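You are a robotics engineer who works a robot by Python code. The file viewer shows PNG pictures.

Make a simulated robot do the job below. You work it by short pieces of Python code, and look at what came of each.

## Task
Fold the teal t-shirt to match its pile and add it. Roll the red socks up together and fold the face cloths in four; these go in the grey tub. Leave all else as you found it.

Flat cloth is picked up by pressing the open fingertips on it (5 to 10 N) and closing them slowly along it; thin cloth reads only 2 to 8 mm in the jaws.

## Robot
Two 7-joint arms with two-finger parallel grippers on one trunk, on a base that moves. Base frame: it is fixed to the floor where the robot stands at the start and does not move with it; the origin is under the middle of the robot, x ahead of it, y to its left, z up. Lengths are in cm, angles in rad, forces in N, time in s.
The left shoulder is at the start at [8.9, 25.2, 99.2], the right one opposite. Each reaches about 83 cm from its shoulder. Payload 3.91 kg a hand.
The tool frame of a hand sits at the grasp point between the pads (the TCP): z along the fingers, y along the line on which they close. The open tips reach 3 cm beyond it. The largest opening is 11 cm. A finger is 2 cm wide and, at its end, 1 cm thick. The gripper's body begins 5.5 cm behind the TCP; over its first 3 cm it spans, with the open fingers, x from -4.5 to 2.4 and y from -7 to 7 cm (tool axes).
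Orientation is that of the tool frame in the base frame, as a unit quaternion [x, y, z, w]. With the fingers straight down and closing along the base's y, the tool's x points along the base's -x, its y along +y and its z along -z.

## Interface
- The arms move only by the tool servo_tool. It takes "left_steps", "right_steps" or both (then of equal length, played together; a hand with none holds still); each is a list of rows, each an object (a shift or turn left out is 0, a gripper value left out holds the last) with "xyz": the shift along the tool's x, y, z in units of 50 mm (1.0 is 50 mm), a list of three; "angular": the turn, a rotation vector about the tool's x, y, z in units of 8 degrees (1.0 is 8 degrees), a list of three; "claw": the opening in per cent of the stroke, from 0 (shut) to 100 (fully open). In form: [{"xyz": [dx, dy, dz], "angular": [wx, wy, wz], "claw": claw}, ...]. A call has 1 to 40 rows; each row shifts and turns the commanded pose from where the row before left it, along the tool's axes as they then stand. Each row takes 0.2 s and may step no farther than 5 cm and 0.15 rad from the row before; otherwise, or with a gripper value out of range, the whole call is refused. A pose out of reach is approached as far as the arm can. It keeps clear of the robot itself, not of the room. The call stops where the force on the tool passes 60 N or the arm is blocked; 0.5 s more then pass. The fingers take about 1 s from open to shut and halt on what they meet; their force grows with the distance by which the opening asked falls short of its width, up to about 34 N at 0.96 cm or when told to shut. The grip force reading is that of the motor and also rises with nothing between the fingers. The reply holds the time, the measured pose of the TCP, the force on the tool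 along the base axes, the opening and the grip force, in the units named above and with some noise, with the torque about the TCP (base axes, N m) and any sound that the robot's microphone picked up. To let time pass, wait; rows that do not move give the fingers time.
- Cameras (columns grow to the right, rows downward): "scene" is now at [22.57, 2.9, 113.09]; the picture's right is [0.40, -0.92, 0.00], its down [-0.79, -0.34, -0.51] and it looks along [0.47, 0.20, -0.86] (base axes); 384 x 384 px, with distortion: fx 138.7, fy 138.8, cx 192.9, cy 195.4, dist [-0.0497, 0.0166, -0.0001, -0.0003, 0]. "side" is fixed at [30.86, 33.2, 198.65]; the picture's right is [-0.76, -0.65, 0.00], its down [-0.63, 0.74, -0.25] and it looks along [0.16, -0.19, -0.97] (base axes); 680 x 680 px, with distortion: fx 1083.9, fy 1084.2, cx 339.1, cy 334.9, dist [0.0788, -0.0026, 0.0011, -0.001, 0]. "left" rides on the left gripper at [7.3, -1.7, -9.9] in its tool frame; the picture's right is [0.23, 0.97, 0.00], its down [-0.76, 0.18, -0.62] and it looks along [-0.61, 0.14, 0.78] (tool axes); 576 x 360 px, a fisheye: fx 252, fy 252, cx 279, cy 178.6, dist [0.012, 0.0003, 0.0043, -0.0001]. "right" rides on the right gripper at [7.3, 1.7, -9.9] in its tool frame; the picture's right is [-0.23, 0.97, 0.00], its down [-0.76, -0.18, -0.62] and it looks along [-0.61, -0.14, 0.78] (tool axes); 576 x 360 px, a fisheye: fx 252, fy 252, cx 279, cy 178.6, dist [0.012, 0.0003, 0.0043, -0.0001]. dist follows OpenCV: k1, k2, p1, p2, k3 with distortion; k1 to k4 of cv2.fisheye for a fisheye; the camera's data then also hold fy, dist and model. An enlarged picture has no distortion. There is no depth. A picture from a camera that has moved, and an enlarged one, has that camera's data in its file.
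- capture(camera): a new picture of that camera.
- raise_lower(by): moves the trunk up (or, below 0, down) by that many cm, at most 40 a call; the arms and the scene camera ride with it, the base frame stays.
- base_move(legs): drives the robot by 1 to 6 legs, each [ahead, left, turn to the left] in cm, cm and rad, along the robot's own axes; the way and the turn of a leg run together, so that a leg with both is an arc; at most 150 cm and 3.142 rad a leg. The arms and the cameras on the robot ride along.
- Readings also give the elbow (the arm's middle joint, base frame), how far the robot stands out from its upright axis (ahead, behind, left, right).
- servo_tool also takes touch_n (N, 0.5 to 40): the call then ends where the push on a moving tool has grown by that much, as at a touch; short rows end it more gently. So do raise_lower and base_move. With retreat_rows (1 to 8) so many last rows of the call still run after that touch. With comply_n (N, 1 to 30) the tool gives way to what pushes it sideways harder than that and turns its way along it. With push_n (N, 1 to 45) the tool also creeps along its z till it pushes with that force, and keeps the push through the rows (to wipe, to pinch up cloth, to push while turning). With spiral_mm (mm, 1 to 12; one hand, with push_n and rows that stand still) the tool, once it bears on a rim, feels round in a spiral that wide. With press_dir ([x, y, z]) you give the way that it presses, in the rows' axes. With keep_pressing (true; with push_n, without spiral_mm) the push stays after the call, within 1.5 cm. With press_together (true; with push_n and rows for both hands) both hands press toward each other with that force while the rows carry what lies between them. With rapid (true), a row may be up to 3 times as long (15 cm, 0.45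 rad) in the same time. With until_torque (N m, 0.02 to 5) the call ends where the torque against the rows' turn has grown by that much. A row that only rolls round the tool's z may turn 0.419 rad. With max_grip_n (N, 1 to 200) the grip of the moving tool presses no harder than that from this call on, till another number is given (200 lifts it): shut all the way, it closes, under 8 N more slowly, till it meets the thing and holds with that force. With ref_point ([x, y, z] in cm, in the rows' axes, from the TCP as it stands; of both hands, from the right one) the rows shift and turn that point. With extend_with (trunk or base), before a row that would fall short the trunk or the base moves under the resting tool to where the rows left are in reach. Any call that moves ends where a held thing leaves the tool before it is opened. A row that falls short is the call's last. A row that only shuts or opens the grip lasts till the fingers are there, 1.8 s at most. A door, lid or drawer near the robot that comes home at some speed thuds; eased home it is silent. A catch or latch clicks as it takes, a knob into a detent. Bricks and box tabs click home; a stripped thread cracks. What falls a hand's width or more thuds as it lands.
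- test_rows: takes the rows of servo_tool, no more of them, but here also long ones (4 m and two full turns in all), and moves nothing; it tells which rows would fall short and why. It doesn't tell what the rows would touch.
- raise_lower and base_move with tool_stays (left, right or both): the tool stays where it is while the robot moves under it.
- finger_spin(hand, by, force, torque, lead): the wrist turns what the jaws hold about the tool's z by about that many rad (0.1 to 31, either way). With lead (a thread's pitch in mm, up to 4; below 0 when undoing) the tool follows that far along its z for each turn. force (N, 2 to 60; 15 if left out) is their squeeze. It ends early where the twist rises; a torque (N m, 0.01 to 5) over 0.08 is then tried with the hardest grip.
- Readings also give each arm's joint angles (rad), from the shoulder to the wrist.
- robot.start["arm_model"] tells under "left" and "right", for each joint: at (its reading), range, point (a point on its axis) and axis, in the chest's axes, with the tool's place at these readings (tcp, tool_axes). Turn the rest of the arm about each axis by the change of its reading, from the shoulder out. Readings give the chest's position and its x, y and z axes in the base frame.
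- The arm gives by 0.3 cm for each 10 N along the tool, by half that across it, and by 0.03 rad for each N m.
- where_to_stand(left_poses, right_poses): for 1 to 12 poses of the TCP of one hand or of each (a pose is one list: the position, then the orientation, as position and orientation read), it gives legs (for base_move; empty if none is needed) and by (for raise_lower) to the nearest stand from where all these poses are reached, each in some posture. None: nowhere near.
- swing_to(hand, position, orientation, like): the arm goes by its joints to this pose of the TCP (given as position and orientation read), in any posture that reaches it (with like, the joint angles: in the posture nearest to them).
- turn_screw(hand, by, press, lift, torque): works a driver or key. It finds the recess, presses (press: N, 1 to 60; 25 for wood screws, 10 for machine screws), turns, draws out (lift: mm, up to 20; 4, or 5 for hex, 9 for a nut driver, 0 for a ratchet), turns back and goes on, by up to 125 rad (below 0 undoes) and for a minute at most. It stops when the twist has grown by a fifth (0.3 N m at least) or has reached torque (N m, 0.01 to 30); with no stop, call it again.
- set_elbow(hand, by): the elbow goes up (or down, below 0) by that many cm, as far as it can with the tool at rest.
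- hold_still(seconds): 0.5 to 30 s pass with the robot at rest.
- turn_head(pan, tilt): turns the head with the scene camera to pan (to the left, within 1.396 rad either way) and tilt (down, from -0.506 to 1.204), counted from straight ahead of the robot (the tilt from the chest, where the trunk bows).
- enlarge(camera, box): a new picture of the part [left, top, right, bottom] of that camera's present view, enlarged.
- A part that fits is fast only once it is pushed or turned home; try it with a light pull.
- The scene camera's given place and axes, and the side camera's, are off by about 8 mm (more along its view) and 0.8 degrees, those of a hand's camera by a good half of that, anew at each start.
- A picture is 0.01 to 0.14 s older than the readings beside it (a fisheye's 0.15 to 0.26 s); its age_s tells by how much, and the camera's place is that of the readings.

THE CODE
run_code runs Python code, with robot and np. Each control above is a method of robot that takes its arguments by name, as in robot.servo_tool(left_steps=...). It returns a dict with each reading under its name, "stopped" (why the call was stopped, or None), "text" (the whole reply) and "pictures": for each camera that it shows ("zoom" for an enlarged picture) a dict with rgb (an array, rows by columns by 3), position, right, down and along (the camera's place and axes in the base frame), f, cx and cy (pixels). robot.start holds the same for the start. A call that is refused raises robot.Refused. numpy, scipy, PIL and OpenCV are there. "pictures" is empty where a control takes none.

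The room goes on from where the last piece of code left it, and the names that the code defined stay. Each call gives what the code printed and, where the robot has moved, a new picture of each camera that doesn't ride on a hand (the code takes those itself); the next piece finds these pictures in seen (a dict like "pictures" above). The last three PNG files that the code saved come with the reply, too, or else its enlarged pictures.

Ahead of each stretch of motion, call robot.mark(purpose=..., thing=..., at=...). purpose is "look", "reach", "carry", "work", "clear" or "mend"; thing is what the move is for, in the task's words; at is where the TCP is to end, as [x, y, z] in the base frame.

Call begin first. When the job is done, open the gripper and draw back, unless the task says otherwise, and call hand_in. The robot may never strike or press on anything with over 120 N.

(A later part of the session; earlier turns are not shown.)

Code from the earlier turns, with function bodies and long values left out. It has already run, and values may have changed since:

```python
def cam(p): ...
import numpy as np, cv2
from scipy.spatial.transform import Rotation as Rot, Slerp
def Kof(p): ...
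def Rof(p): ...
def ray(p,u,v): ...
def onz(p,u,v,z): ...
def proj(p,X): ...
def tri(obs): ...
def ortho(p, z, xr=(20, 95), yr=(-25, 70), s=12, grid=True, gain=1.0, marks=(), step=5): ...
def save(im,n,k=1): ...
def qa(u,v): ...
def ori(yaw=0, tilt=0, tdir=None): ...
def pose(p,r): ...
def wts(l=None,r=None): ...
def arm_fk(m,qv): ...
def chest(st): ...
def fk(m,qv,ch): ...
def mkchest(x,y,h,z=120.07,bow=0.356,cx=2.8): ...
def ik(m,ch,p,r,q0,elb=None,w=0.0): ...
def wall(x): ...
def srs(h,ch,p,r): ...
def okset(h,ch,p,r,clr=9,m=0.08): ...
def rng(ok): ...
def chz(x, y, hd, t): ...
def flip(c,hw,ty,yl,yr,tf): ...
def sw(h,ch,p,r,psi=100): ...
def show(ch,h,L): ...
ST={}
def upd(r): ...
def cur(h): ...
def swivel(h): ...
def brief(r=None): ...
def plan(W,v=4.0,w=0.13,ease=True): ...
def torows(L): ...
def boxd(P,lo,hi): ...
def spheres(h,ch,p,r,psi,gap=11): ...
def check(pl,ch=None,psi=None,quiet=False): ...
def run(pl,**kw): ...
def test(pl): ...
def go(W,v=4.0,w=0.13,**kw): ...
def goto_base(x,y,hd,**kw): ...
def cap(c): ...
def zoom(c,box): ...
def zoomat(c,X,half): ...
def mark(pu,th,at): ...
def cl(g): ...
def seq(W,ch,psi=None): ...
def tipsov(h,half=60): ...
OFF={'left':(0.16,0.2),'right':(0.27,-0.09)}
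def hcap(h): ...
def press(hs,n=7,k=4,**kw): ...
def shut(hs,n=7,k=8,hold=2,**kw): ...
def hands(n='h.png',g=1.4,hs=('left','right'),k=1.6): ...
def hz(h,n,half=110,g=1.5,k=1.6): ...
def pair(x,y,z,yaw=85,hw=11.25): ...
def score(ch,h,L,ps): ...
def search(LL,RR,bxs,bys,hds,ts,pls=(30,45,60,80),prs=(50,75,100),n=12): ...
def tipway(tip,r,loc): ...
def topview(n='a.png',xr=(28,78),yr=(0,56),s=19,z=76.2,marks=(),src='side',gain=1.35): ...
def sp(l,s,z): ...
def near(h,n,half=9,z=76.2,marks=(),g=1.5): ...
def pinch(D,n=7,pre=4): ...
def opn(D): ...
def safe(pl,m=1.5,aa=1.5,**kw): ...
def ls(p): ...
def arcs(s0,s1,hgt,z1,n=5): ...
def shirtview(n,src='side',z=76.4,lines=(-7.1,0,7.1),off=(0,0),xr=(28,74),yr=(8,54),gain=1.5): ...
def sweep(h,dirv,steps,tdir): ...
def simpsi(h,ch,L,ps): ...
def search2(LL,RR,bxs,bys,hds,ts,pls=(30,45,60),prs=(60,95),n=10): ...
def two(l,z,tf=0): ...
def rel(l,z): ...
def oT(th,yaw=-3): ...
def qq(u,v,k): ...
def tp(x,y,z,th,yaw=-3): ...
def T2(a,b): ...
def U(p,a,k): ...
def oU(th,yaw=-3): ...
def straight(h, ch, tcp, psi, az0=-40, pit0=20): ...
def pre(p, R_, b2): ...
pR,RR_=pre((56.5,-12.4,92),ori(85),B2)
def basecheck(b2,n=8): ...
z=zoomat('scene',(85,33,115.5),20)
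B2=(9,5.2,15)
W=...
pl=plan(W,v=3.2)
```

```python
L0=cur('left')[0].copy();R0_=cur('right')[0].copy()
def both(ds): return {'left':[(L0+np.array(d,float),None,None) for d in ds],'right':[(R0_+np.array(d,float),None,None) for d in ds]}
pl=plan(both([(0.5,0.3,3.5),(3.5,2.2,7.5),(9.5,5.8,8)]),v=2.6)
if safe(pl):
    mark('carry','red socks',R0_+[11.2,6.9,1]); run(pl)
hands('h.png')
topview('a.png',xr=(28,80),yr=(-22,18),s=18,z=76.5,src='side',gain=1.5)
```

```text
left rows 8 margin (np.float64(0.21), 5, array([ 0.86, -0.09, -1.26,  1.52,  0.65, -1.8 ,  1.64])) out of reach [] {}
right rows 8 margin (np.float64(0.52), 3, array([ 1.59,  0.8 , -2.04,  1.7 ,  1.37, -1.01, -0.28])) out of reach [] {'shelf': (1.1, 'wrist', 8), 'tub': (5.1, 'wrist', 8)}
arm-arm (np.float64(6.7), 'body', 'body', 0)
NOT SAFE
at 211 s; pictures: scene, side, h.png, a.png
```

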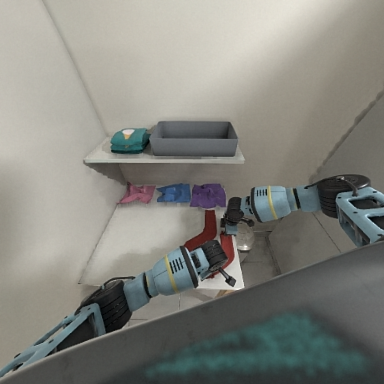

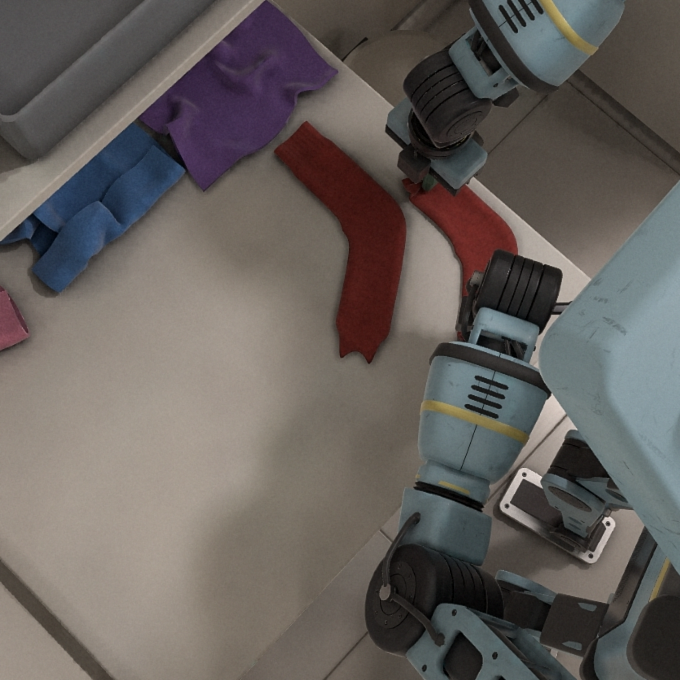

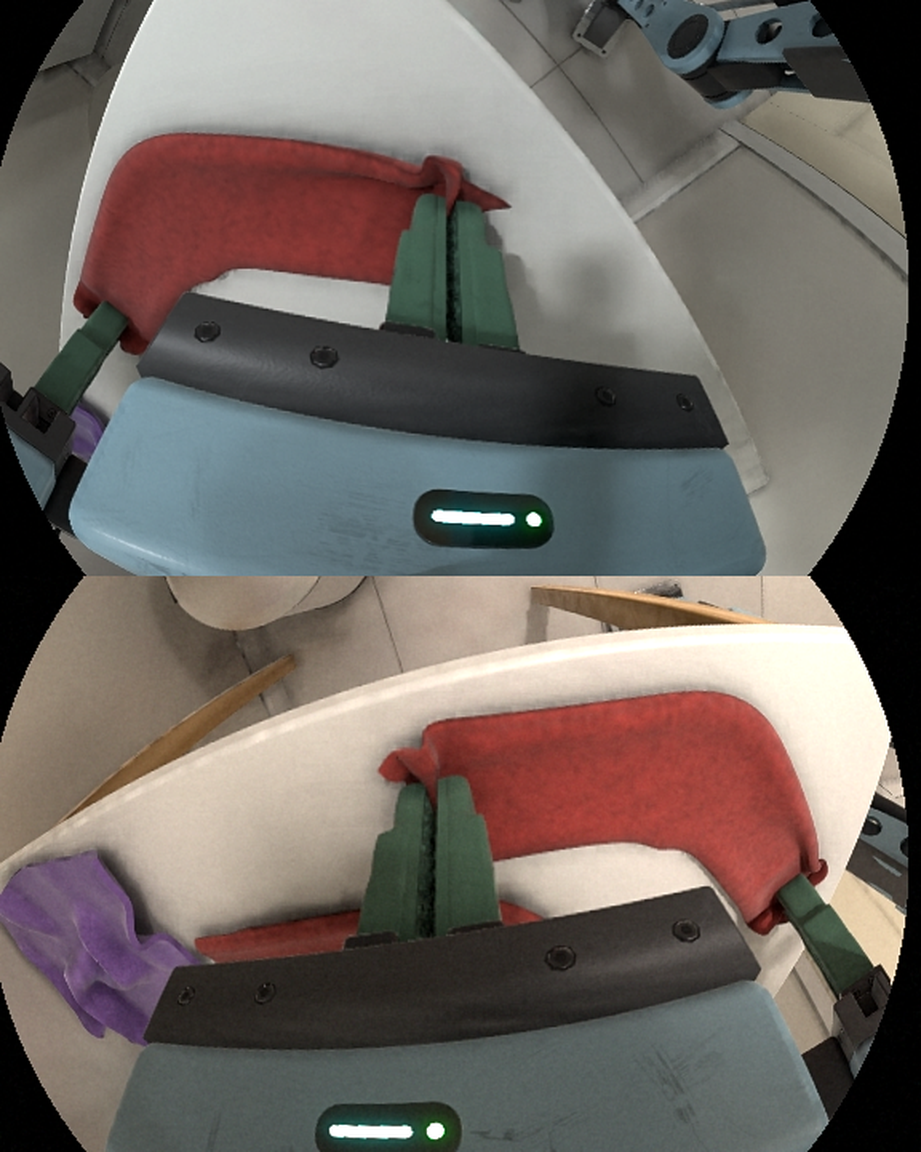

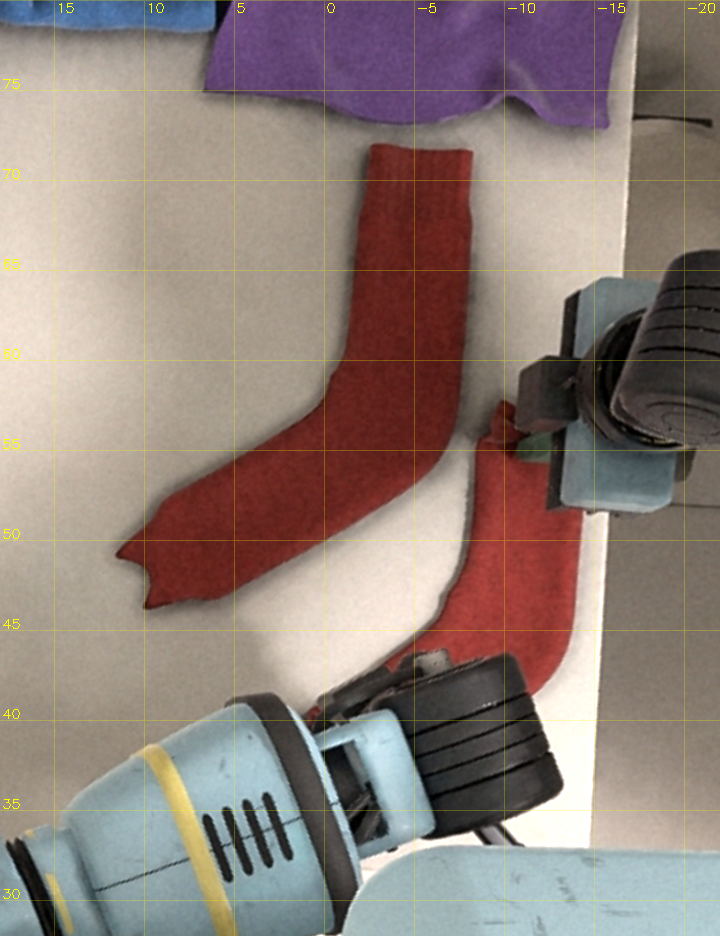

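```python
tipR0=R0_+np.array([0,0,-3.])
def bothT(ds,ths): return {'left':[(L0+np.array(d,float),None,None) for d in ds],'right':[(tipR0+np.array(d,float)-ori(85,t,-5).apply([0,0,3]),ori(85,t,-5),None) for d,t in zip(ds,ths)]}
pl=plan(bothT([(0.5,0.3,3.5),(3.5,2.2,7),(9.5,5.8,7)],(2,8,13)),v=2.6)
if safe(pl):
    mark('carry','red socks',R0_+[11.2,6.9,1]); run(pl)
hands('h.png')
topview('a.png',xr=(28,80),yr=(-22,18),s=18,z=76.5,src='side',gain=1.5)
```

```text
left rows 7 margin (np.float64(0.22), 4, array([ 0.85, -0.09, -1.28,  1.52,  0.65, -1.79,  1.65])) out of reach [] {}
right rows 7 margin (np.float64(0.5), 3, array([ 1.61,  0.8 , -2.06,  1.76,  1.24, -1.  , -0.16])) out of reach [] {}
arm-arm (np.float64(4.8), 'body', 'body', 7)
l [46.69  5.43 85.51] z [ 0. -0. -1.] F [0.  0.  0.1] gap 0.22 grip 34.7 E [ 28.81  30.61 102.51] sw 45 q [ 0.95 -0.06 -1.24  1.39  0.72 -1.71  1.53]
r [63.89 -6.98 85.66] z [ 0.22 -0.02 -0.97] F [-0.1  0.5  0.1] gap 0.3 grip 34.1 E [ 46.39 -30.4  118.6 ] sw 105 q [ 1.54  0.65 -1.93  1.53  1.16 -1.04 -0.19]
  > left joints allow a turn about the tool's z of: [4.712, -1.571]
  > right joints allow a turn about the tool's z of: [3.316, -2.793]
  > stops so far: 1
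at 214 s; pictures: scene, side, h.png, a.png
```

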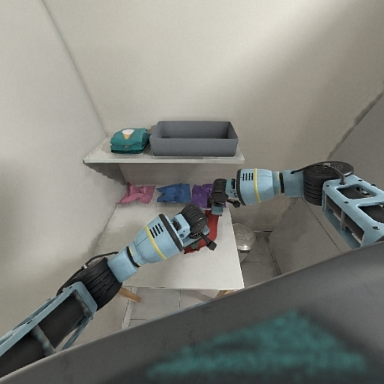

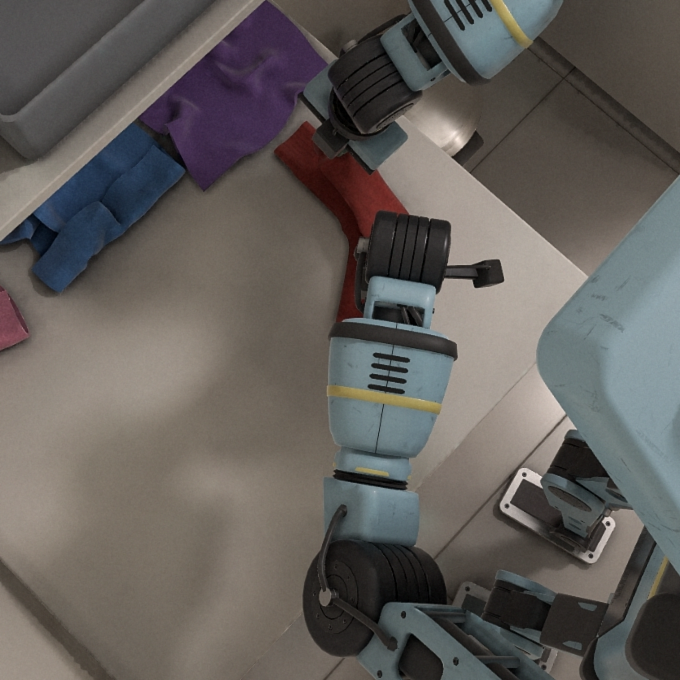

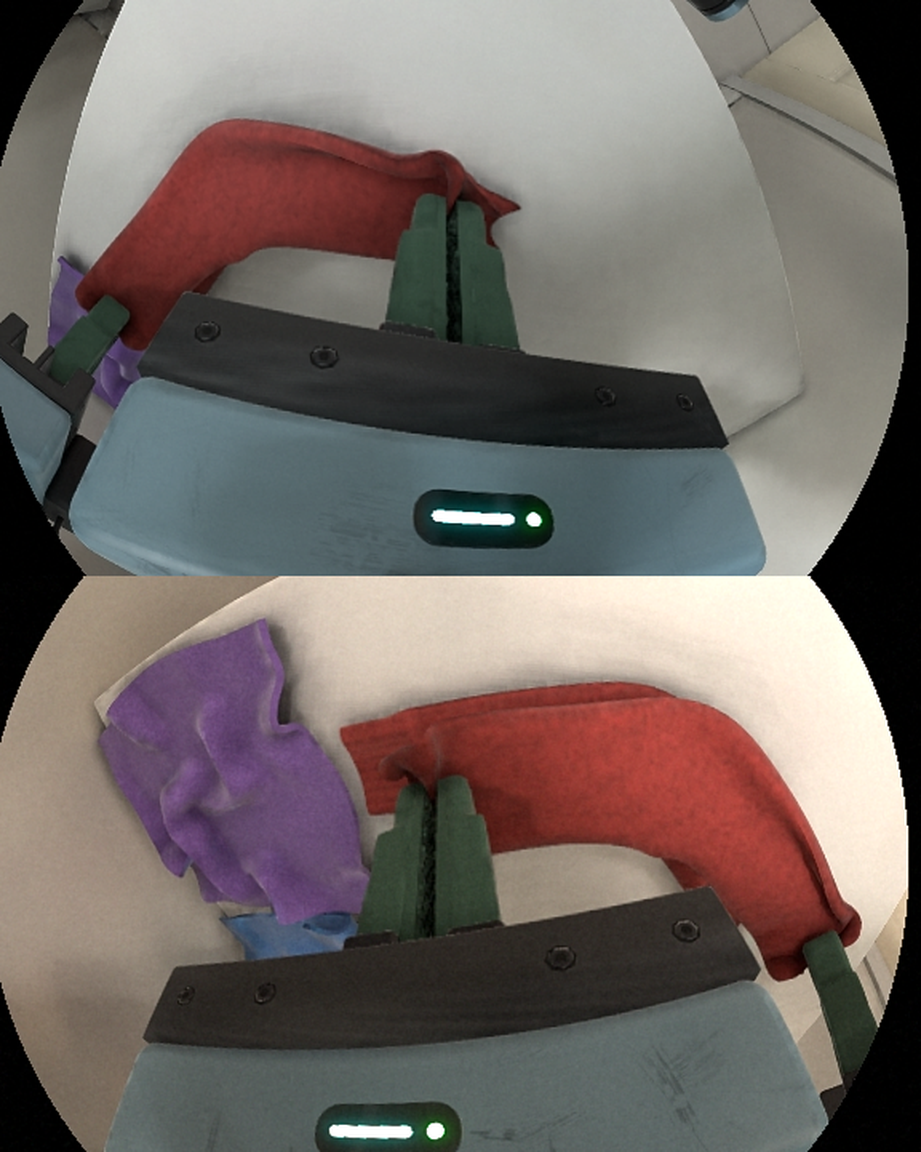

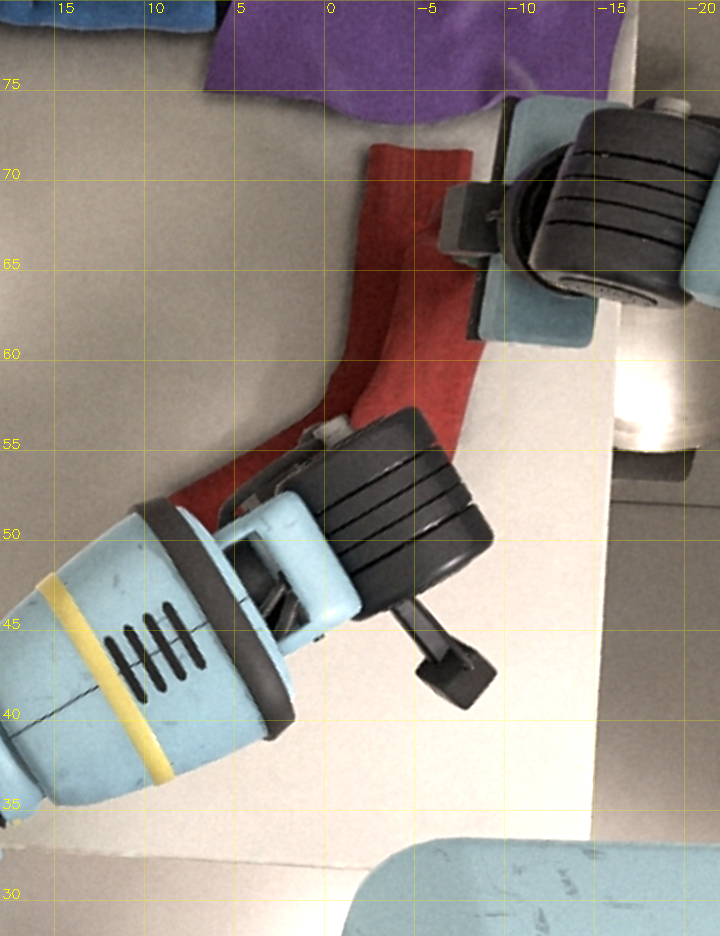

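```python
W={'left':[(L0+[11.3,6.7,4],None,None),(L0+[11.7,6.9,1.4],None,None)],'right':[(tipR0+[11,6.6,4]-ori(85,6,-5).apply([0,0,3]),ori(85,6,-5),None),(R0_+[11.4,6.9,1.2],ori(85),None)]}
pl=plan(W,v=2.2)
if safe(pl):
    run(pl)
    a=cur('left');b=cur('right');dl=a[1].apply([0,1,0]);dr=-b[1].apply([0,1,0])
    W={'left':[(a[0]+dl*1.7+[0,0,.2],None,cl(3.8)),(a[0]+dl*2.5+[0,0,4],None,cl(3.8))],'right':[(b[0]+dr*1.9+[0,0,.3],None,cl(4.3)),(b[0]+dr*2.0+[0,0,1.2],None,cl(4.3))]}
    mark('clear','red socks',W['left'][-1][0]); run(plan(W,v=[0.5,2.5]))
hands('h.png')
near('right','a.png',half=8,z=76.8)
```

```text
left rows 4 margin (np.float64(0.3), 0, array([ 0.95, -0.06, -1.23,  1.38,  0.72, -1.71,  1.53])) out of reach [] {}
right rows 4 margin (np.float64(0.64), 0, array([ 1.54,  0.65, -1.93,  1.53,  1.17, -1.04, -0.19])) out of reach [] {'shelf': (3.6, 'wrist', 3)}
arm-arm (np.float64(4.8), 'body', 'body', 0)
l [48.74  6.45 80.19] z [ 0. -0. -1.] F [0.3 0.3 0.1] gap 0.22 grip 33.5 E [ 28.3   29.61 102.  ] sw 45 q [ 0.93 -0.09 -1.25  1.18  0.69 -1.55  1.42]
r [66.54 -5.87 80.33] z [-0. -0. -1.] F [-0.1  0.3  0.1] gap 0.3 grip 34.0 E [ 46.79 -24.31 114.2 ] sw 100 q [ 1.4   0.45 -1.83  1.03  1.5  -1.07 -0.62]
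  > left joints allow a turn about the tool's z of: [4.712, -1.571]
  > right joints allow a turn about the tool's z of: [3.665, -2.269]
  > stops so far: 1
l [47.52  8.59 84.14] z [-0. -0. -1.] F [-0.1  0.4 -0.3] gap 3.81 grip 0.1 E [ 28.38  32.79 102.2 ] sw 45 q [ 0.95  0.01 -1.23  1.39  0.73 -1.67  1.48]
r [68.52 -6.08 81.47] z [-0. -0. -1.] F [0.1 0.3 0.1] gap 4.32 grip 0.0 E [ 47.   -23.19 114.4 ] sw 100 q [ 1.41  0.42 -1.8   0.94  1.53 -1.11 -0.7 ]
  > left joints allow a turn about the tool's z of: [4.712, -1.745]
  > right joints allow a turn about the tool's z of: [3.665, -2.269]
  > stops so far: 1
at 217 s; pictures: scene, side, h.png, a.png
```

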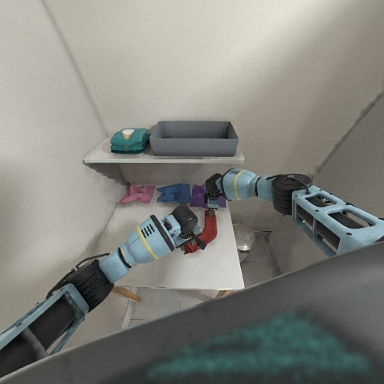

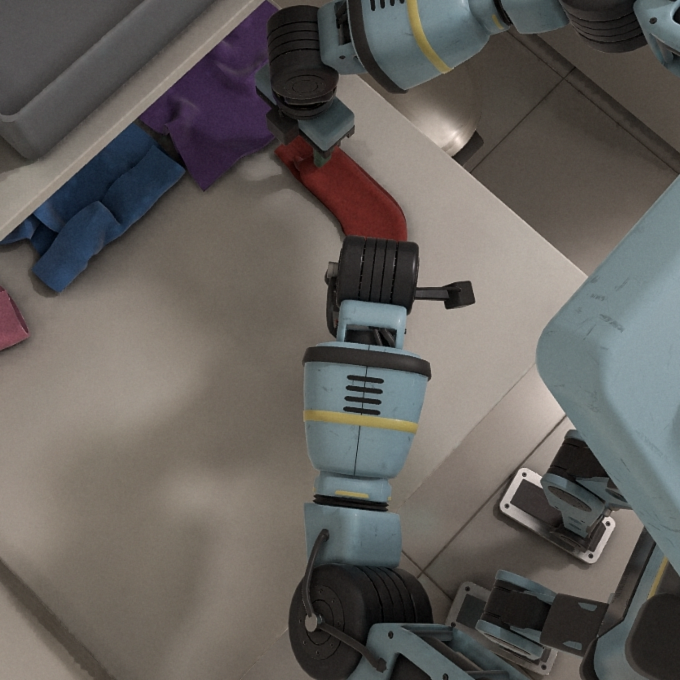

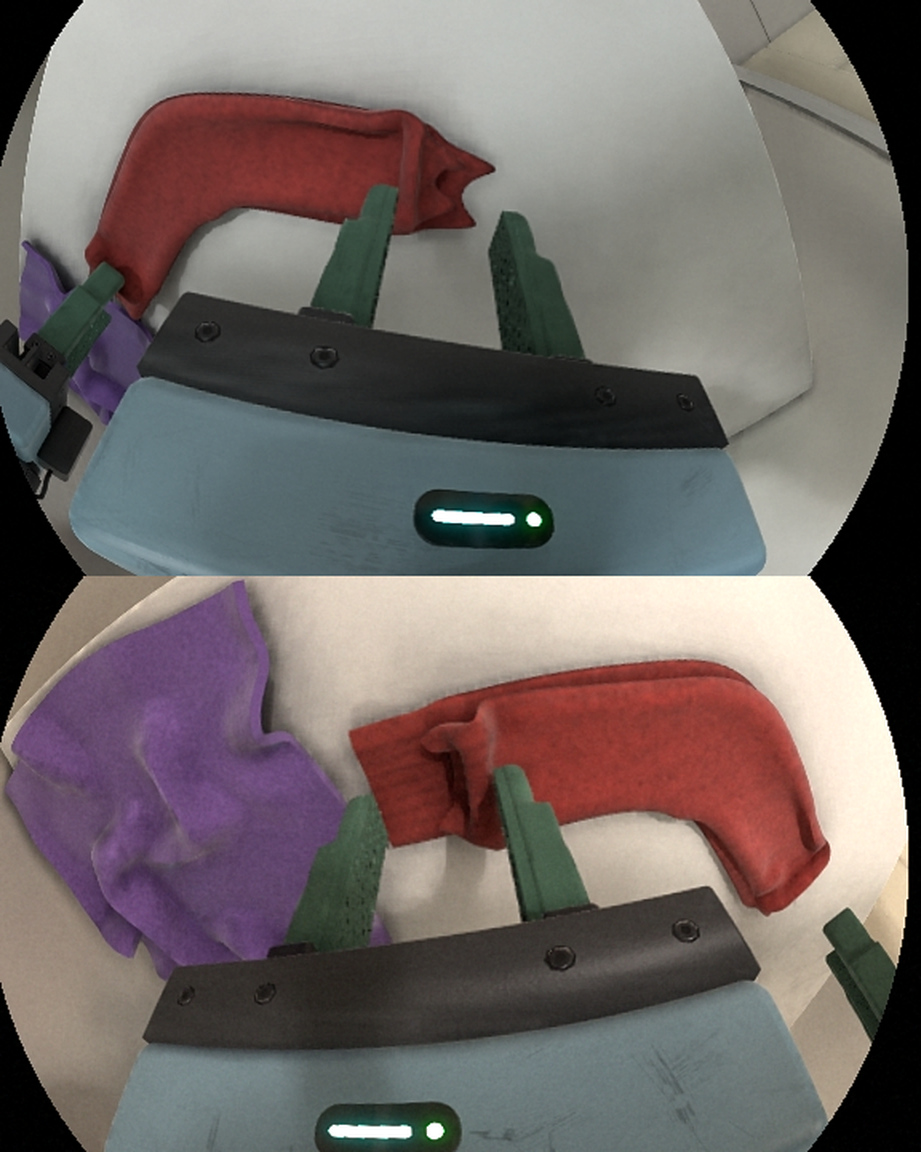

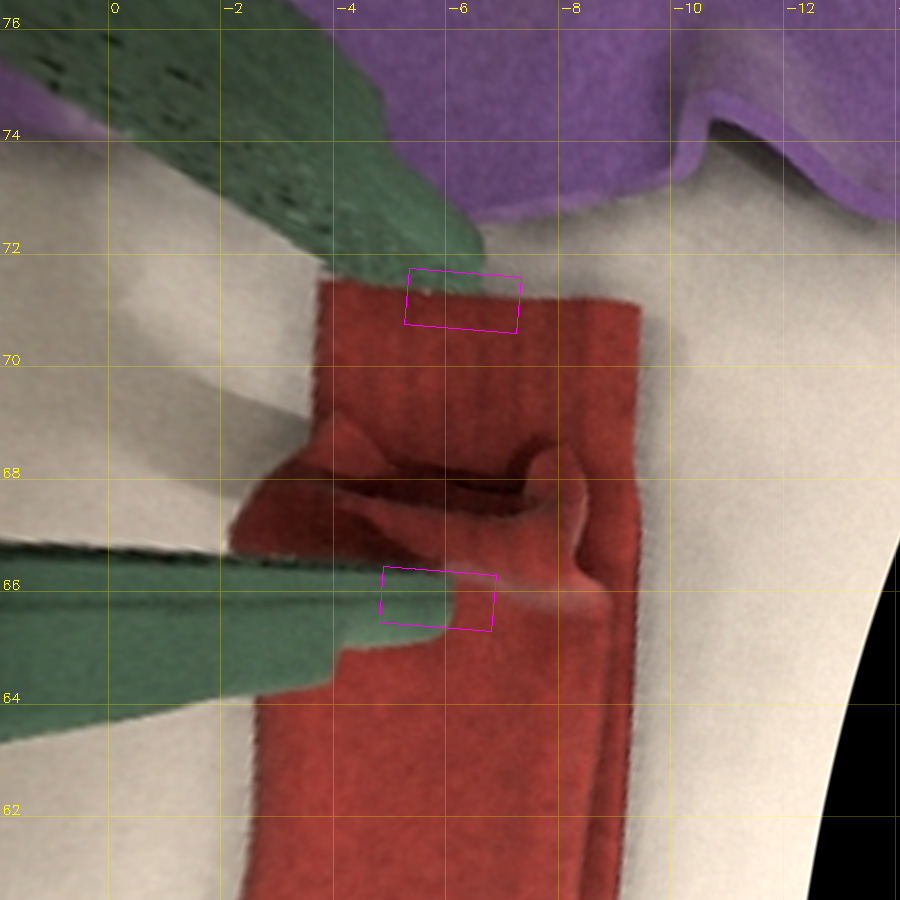

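```python
Rc=ori(85,3,175)
tg=np.array([68.65,-6.1,80.0])
pl=plan({'right':[(tg,Rc,None)]},v=2)
if safe(pl):
    mark('reach','red socks',(66.9,-6,79.2)); run(pl); pinch({'right':1},n=8)
hz('right','a.png',half=110)
def oH(az,pit,roll=0):
    # fingers toward azimuth az, pitched down by pit; camera up; then rolled about the fingers
    d=np.array([np.cos(np.radians(az))*np.cos(np.radians(pit)),np.sin(np.radians(az))*np.cos(np.radians(pit)),-np.sin(np.radians(pit))])
    x=np.array([0,0,1.])-d*d[2];x/=np.linalg.norm(x)
    return Rot.from_matrix(np.stack([x,np.cross(d,x),d],1))*Rot.from_euler('z',roll,degrees=True)
wrap=lambda x:(x+np.pi)%(2*np.pi)-np.pi
def flip(q): q=q.copy();q[4]=wrap(q[4]+np.pi);q[5]=-q[5];q[6]=wrap(q[6]+np.pi);return q
ch=chest(ST)
for tcp in((55,5,89),):
  for az in(-45,-55,-65):
    for pit in(20,30):
        o=srs('left',ch,np.array(tcp,float),oH(az,pit))
        for ps in(45,60):
            q=o[0][ps//5];print(tcp,az,pit,ps,q,flip(q)[4:],o[1][ps//5])
```

```text
right rows 2 margin (np.float64(0.75), 2, array([ 1.37,  0.36, -1.76,  0.79,  1.58, -1.14, -0.81])) out of reach [] {'shelf': (2.1, 'wrist', 0)}
arm-arm (np.float64(10.6), 'body', 'body', 0)
l [47.53  8.58 84.15] z [ 0.  0. -1.] F [0.1 0.3 0.1] gap 3.81 grip 0.0 E [ 28.4   32.82 102.33] sw 45 q [ 0.95  0.01 -1.23  1.39  0.73 -1.67  1.48]
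r [68.73 -6.15 80.04] z [-0.06  0.01 -1.  ] F [0.1 0.1 0.2] gap 4.32 grip 0.0 E [ 46.71 -21.21 113.01] sw 100 q [ 1.37  0.36 -1.76  0.78  1.59 -1.14 -0.82]
  > right joints allow a turn about the tool's z of: [3.84, -2.094]
  > stops so far: 1
l [47.5   8.58 84.14] z [ 0.  0. -1.] F [ 0.1  0.2 -0.2] gap 3.81 grip 0.0 E [ 28.4   32.82 102.33] sw 45 q [ 0.95  0.01 -1.23  1.39  0.73 -1.67  1.48]
r [66.94 -5.93 79.26] z [-0.05  0.01 -1.  ] F [1.8 0.2 7.8] gap 0.7 grip 4.2 E [ 46.49 -22.79 112.81] sw 100 q [ 1.35  0.41 -1.77  0.9   1.55 -1.11 -0.73]
  > right joints allow a turn about the tool's z of: [3.665, -2.269]
  > stops so far: 1
(55, 5, 89) -45 20 45 [ 0.72  0.25 -1.16  1.55  0.43 -0.36 -2.95] [-2.72  0.36  0.19] [20.86 39.61 97.84]
(55, 5, 89) -45 20 60 [ 0.9   0.31 -1.4   1.55  0.07 -0.31 -2.38] [-3.07  0.31  0.76] [ 24.22  41.91 101.21]
(55, 5, 89) -45 30 45 [ 0.77  0.23 -1.15  1.59  0.5  -0.6  -2.98] [-2.65  0.6   0.16] [22.33 39.21 98.65]
(55, 5, 89) -45 30 60 [ 0.94  0.29 -1.38  1.59  0.39 -0.52 -2.65] [-2.75  0.52  0.49] [ 25.58  41.57 102.25]
(55, 5, 89) -55 20 45 [ 0.74  0.25 -1.1   1.48  1.11 -0.39  2.61] [-2.03  0.39 -0.53] [21.46 39.67 98.24]
(55, 5, 89) -55 20 60 [ 0.9   0.31 -1.34  1.48  1.02 -0.23  2.9 ] [-2.13  0.23 -0.24] [ 24.47  42.08 101.51]
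(55, 5, 89) -55 30 45 [ 0.78  0.23 -1.1   1.52  0.89 -0.6   2.86] [-2.25  0.6  -0.28] [22.84 39.34 99.05]
(55, 5, 89) -55 30 60 [ 0.95  0.29 -1.34  1.52  0.87 -0.46  3.1 ] [-2.27  0.46 -0.05] [ 25.77  41.81 102.54]
(55, 5, 89) -65 20 45 [ 0.77  0.23 -1.06  1.38  1.54 -0.54  2.14] [-1.6   0.54 -1.  ] [22.65 39.22 98.88]
(55, 5, 89) -65 20 60 [ 0.92  0.29 -1.3   1.38  1.76 -0.37  2.11] [-1.38  0.37 -1.03] [ 25.27  41.62 101.98]
(55, 5, 89) -65 30 45 [ 0.81  0.21 -1.06  1.43  1.23 -0.68  2.46] [-1.91  0.68 -0.68] [23.83 39.   99.67]
(55, 5, 89) -65 30 60 [ 0.97  0.27 -1.3   1.43  1.35 -0.51  2.55] [-1.79  0.51 -0.59] [ 26.42  41.46 102.99]
at 220 s; pictures: scene, side, a.png
```

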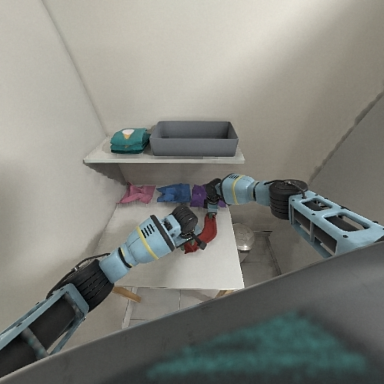

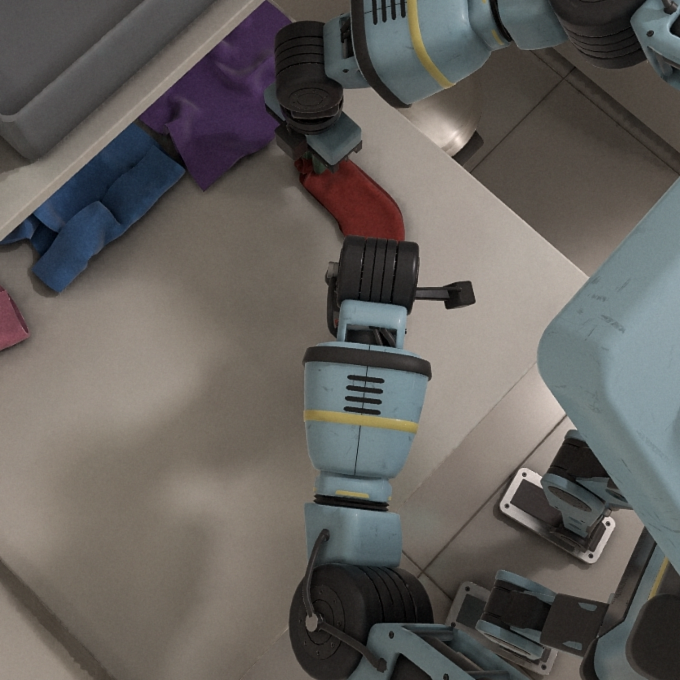

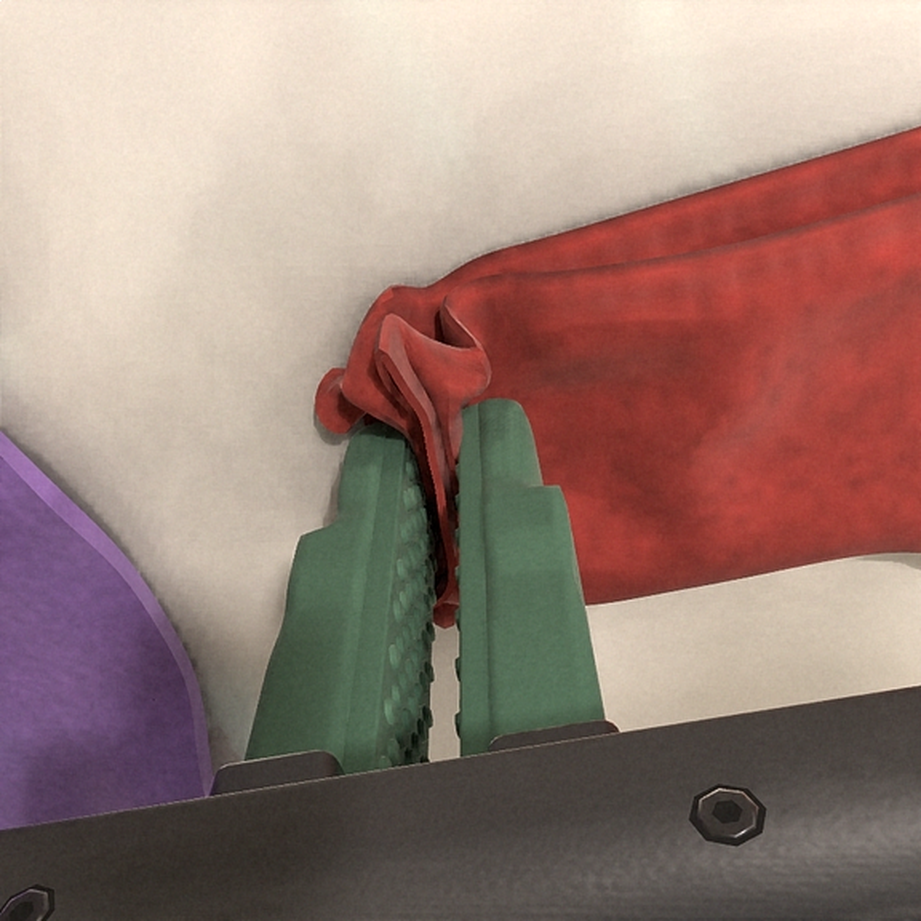

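```python
def tpR(tip,tilt,azn):
    R_=ori(90+azn,tilt,azn);return np.array(tip,float)-R_.apply([0,0,3]),R_
for tip in((60,3,112),(62,6,112),(58,0,112)):
    for tilt in(40,55,70):
        print(tip,tilt,[(ps,)+tuple(simpsi('right',ch,[tpR(tip,tilt,40)],ps) or [None]) for ps in(70,100)])
for tcp in((57,8,89),(59,11,89)):
    for ps in(45,55,65):
        o=straight('left',ch,np.array(tcp,float),ps);d,q,E,e=o;print(tcp,ps,'az%4.0f pit%3.0f'%(np.degrees(np.arctan2(d[1],d[0])),-np.degrees(np.arcsin(d[2]))),E,q[:4])
```

```text
(60, 3, 112) 40 [(70, np.float64(20.5), np.float64(0.38), [70]), (100, np.float64(23.6), np.float64(0.38), [100])]
(60, 3, 112) 55 [(70, np.float64(21.5), np.float64(0.24), [70]), (100, np.float64(23.6), np.float64(0.24), [100])]
(60, 3, 112) 70 [(70, np.float64(22.9), np.float64(0.17), [70]), (100, np.float64(23.3), np.float64(0.17), [100])]
(62, 6, 112) 40 [(70, np.float64(19.2), np.float64(0.49), [70]), (100, np.float64(22.2), np.float64(0.49), [100])]
(62, 6, 112) 55 [(70, np.float64(19.8), np.float64(0.35), [70]), (100, np.float64(21.9), np.float64(0.35), [100])]
(62, 6, 112) 70 [(70, np.float64(20.7), np.float64(0.27), [70]), (100, np.float64(21.2), np.float64(0.27), [100])]
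(58, 0, 112) 40 [(70, np.float64(22.2), np.float64(0.27), [70]), (100, np.float64(25.3), np.float64(0.27), [100])]
(58, 0, 112) 55 [(70, np.float64(23.8), np.float64(0.14), [70]), (100, np.float64(25.8), np.float64(0.14), [100])]
(58, 0, 112) 70 [(70, np.float64(25.6), np.float64(0.08), [70]), (100, np.float64(25.8), np.float64(0.08), [100])]
(57, 8, 89) 45 az -42 pit  7 [19.54 39.79 97.15] [ 0.67  0.27 -1.11  1.42]
(57, 8, 89) 55 az -46 pit  9 [21.89 41.76 99.38] [ 0.79  0.31 -1.25  1.42]
(57, 8, 89) 65 az -50 pit 13 [ 24.31  43.25 102.01] [ 0.92  0.34 -1.4   1.42]
(59, 11, 89) 45 az -38 pit  7 [19.56 40.25 97.33] [ 0.68  0.28 -1.06  1.39]
(59, 11, 89) 55 az -42 pit 10 [21.74 42.32 99.54] [ 0.79  0.33 -1.2   1.39]
(59, 11, 89) 65 az -46 pit 13 [ 24.01  43.91 102.15] [ 0.92  0.37 -1.35  1.39]
at 220 s; pictures: none, as the robot has not moved
```

```python
def tl(tip,tilt,azn): p,R_=tpR(tip,tilt,azn);return (p,R_,None)
W={'right':[tl((65.5,-5.7,80),5,-5),tl((62.5,-4,89),22,3),tl((60.5,0,100),40,22),tl((62,5,112),55,40)],
   'left':[((47.5,12,87),ori(29.5,5,-50),None),((47.5,18,92),ori(29.5,20,-50),None),((48,21,95),ori(29.5,35,-50),None),((48,22,96),ori(29.5,45,-50),cl(5))]}
pl=plan(W,v=3.0)
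if safe(pl):
    mark('carry','red socks',W['right'][-1][0]); run(pl)
hands('h.png')
z=zoomat('scene',(60,6,98),50); save(np.clip(z['rgb']*1.4,0,255).astype(np.uint8),'a.png',900/z['rgb'].shape[0])
```

```text
left rows 14 margin (np.float64(0.31), 2, array([ 0.91,  0.12, -1.13,  1.58,  0.72, -1.7 ,  1.45])) out of reach [] {'lwall': (1.6, 'elbow', 14)}
right rows 14 margin (np.float64(0.31), 12, array([ 1.89,  0.85, -1.86,  2.21,  0.7 , -0.99, -0.24])) out of reach [] {'shelf': (3.9, 'wrist', 1)}
arm-arm (np.float64(10.2), 'body', 'body', 0)
l [48.09 22.09 96.02] z [ 0.45 -0.54 -0.71] F [ 0.1  0.3 -0.2] gap 5.02 grip 0.0 E [ 15.9  50.8 101.8] sw 50 q [ 0.69  0.62 -0.8   2.04  0.96 -1.11  1.24]
r [ 60.17   3.49 113.34] z [ 0.62  0.53 -0.58] F [-0.4  0.2  0.1] gap 0.7 grip 3.8 E [ 43.9  -36.83 128.29] sw 100 q [ 1.9   0.87 -1.78  2.18  0.73 -0.89 -0.37]
  > left joints allow a turn about the tool's z of: [6.283, -2.269]
  > right joints allow a turn about the tool's z of: [4.712, -3.316]
  > stops so far: 1
at 225 s; pictures: scene, side, h.png, a.png
```

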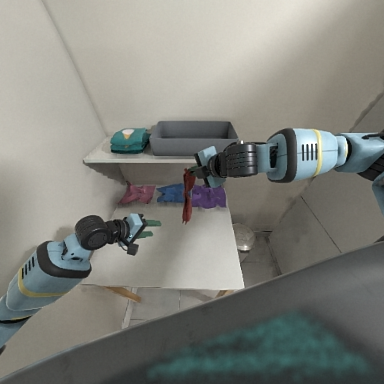

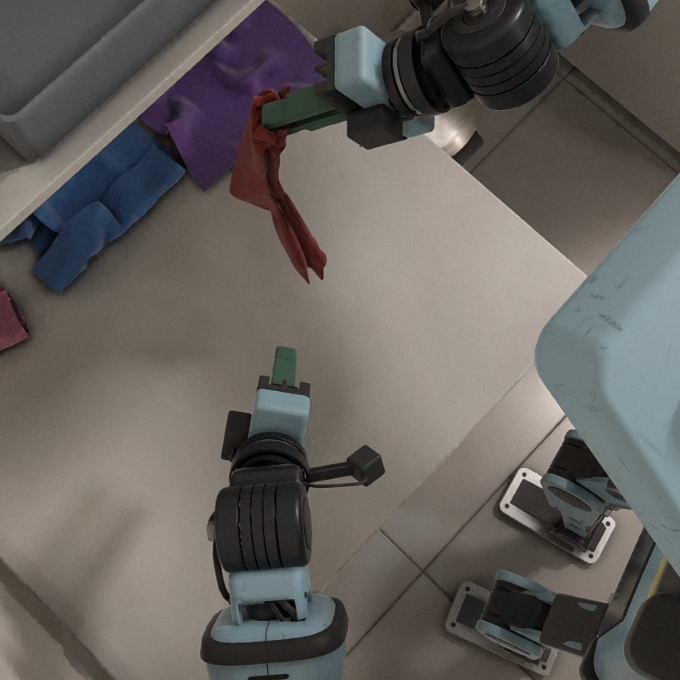

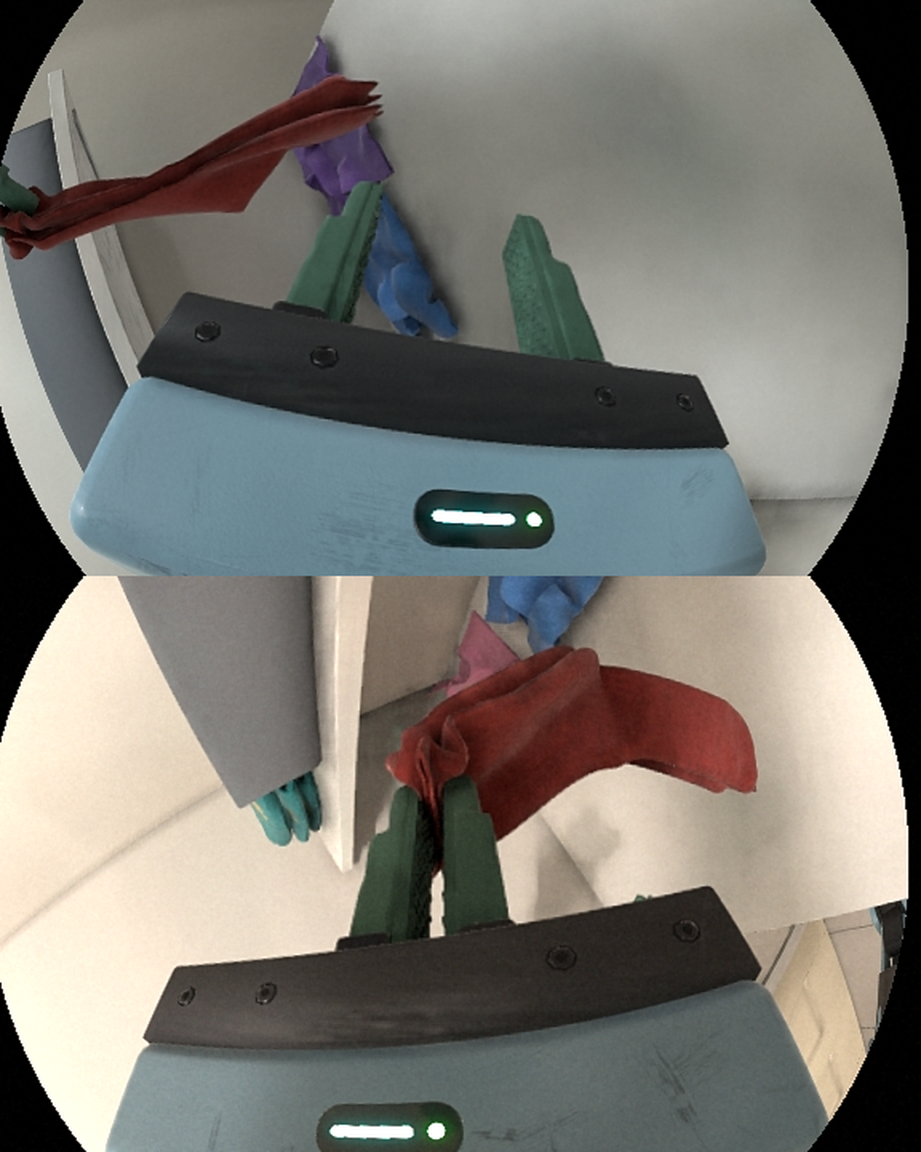

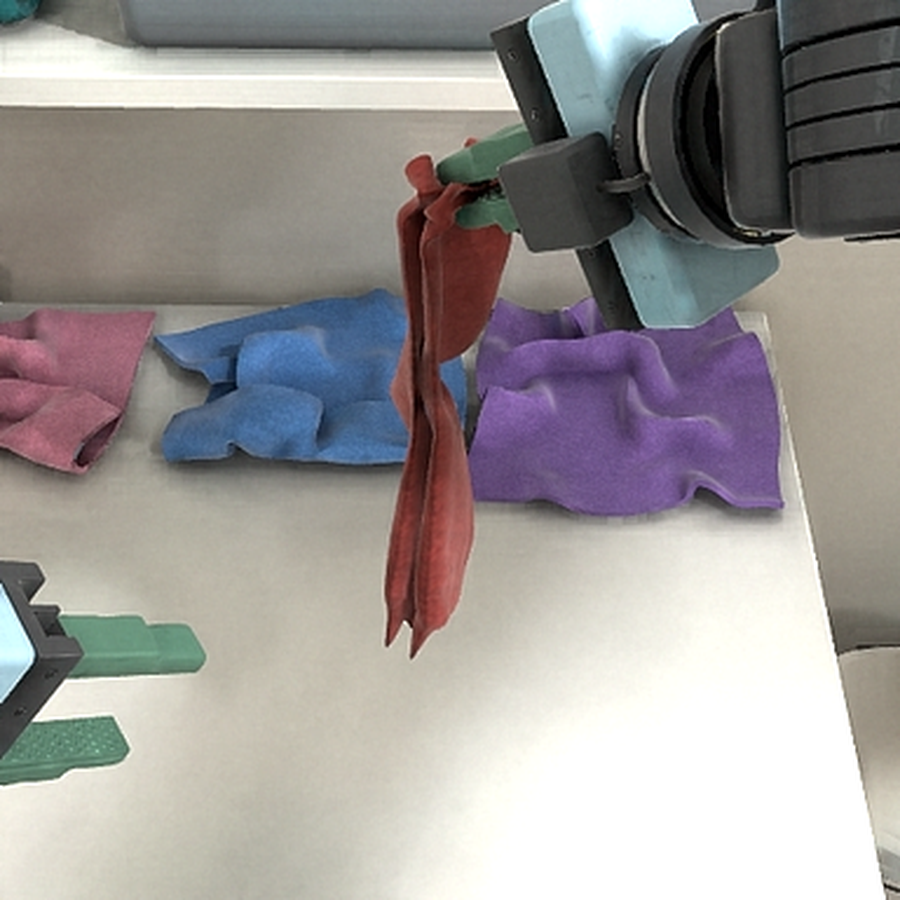

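```python
def zs(c,X,half,n,g=1.5,px=800):
    z=zoomat(c,X,half); save(np.clip(z['rgb']*float(g),0,255).astype(np.uint8),n,px/z['rgb'].shape[0]); z=dict(z); z['k']=px/z['rgb'].shape[0]
    if c in OFF:
        p=cap(c); z['position']=z['position']+OFF[c][0]*p['right']+OFF[c][1]*p['down']
    return z
def TT(*a): 
    X,e=tri([U(p,uv,p['k']) for p,uv in a]);print(X,e);return X
Za=zs('side',(59,7,98),90,'a.png');Zb=zs('left',(59,7,96),100,'b.png');Zc=zs('right',(59,7,98),110,'c.png')
```

```text
at 226 s; pictures: a.png, b.png, c.png
```

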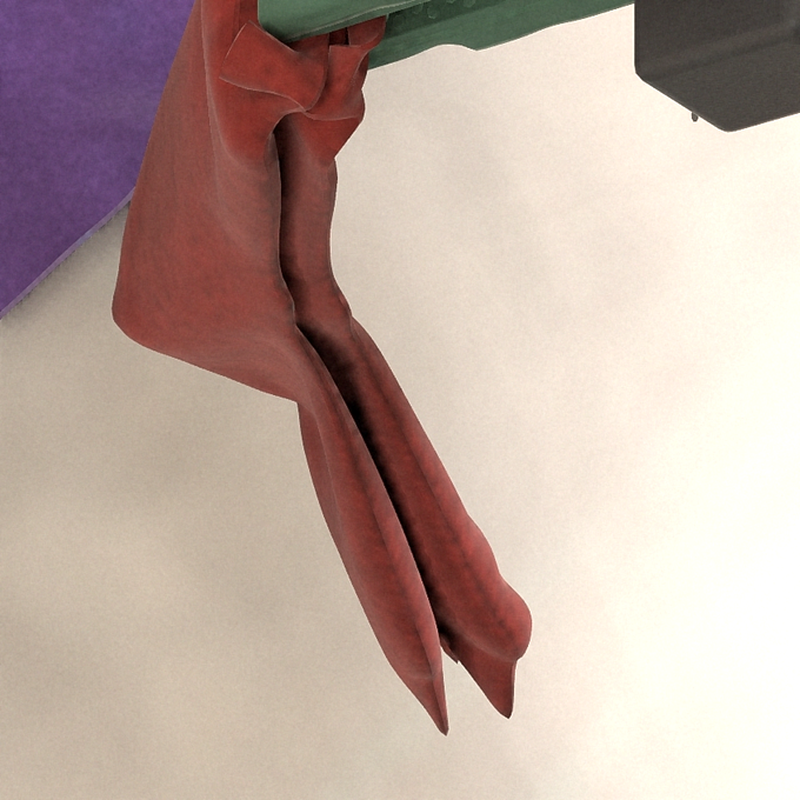

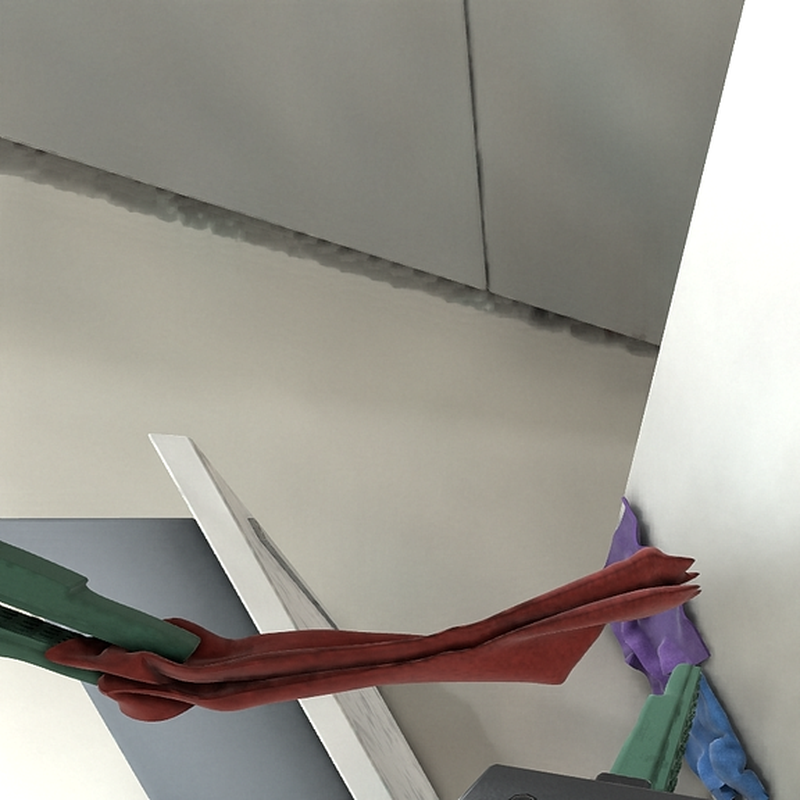

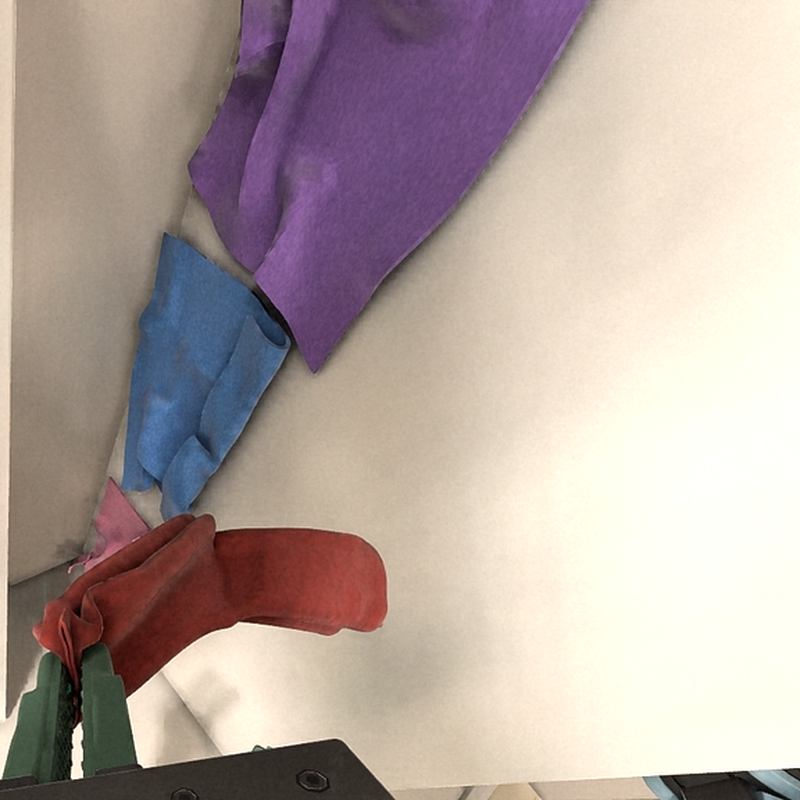

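```python
A1=TT((Za,(446,735)),(Zb,(701,588)))   # outer sock, upper tip
A2=TT((Za,(509,717)),(Zb,(696,561)))   # inner sock, upper tip
A3=TT((Za,(459,662)),(Zb,(699,574)))   # lower tip
H1=TT((Za,(115,325)),(Zb,(563,684)))   # heel
I1=TT((Za,(297,322)),(Zb,(440,650)))   # instep
S1=TT((Za,(437,660)),(Zb,(665,590)))   # top edge near the toe, outer
S2=TT((Za,(528,635)),(Zb,(652,549)))
p=cap('side');print(p['position'])
Zd=zs('scene',(56,7,94),22,'a.png',g=1.4)
Zb2=zs('left',A1+[2,0,2],50,'b.png',g=2.2)
```

```text
[55.63 10.41 87.79] [0.36, 0.36]
[54.83  9.03 87.65] [0.35, 0.35]
[57.    8.41 86.06] [0.34, 0.34]
[65.82  9.57 95.96] [0.25, 0.25]
[ 60.8    8.25 102.04] [0.09, 0.09]
[56.56  9.52 89.75] [0.33, 0.33]
[55.28  7.62 89.92] [0.26, 0.26]
[ 30.86  33.2  198.65]
at 226 s; pictures: a.png, b.png
```

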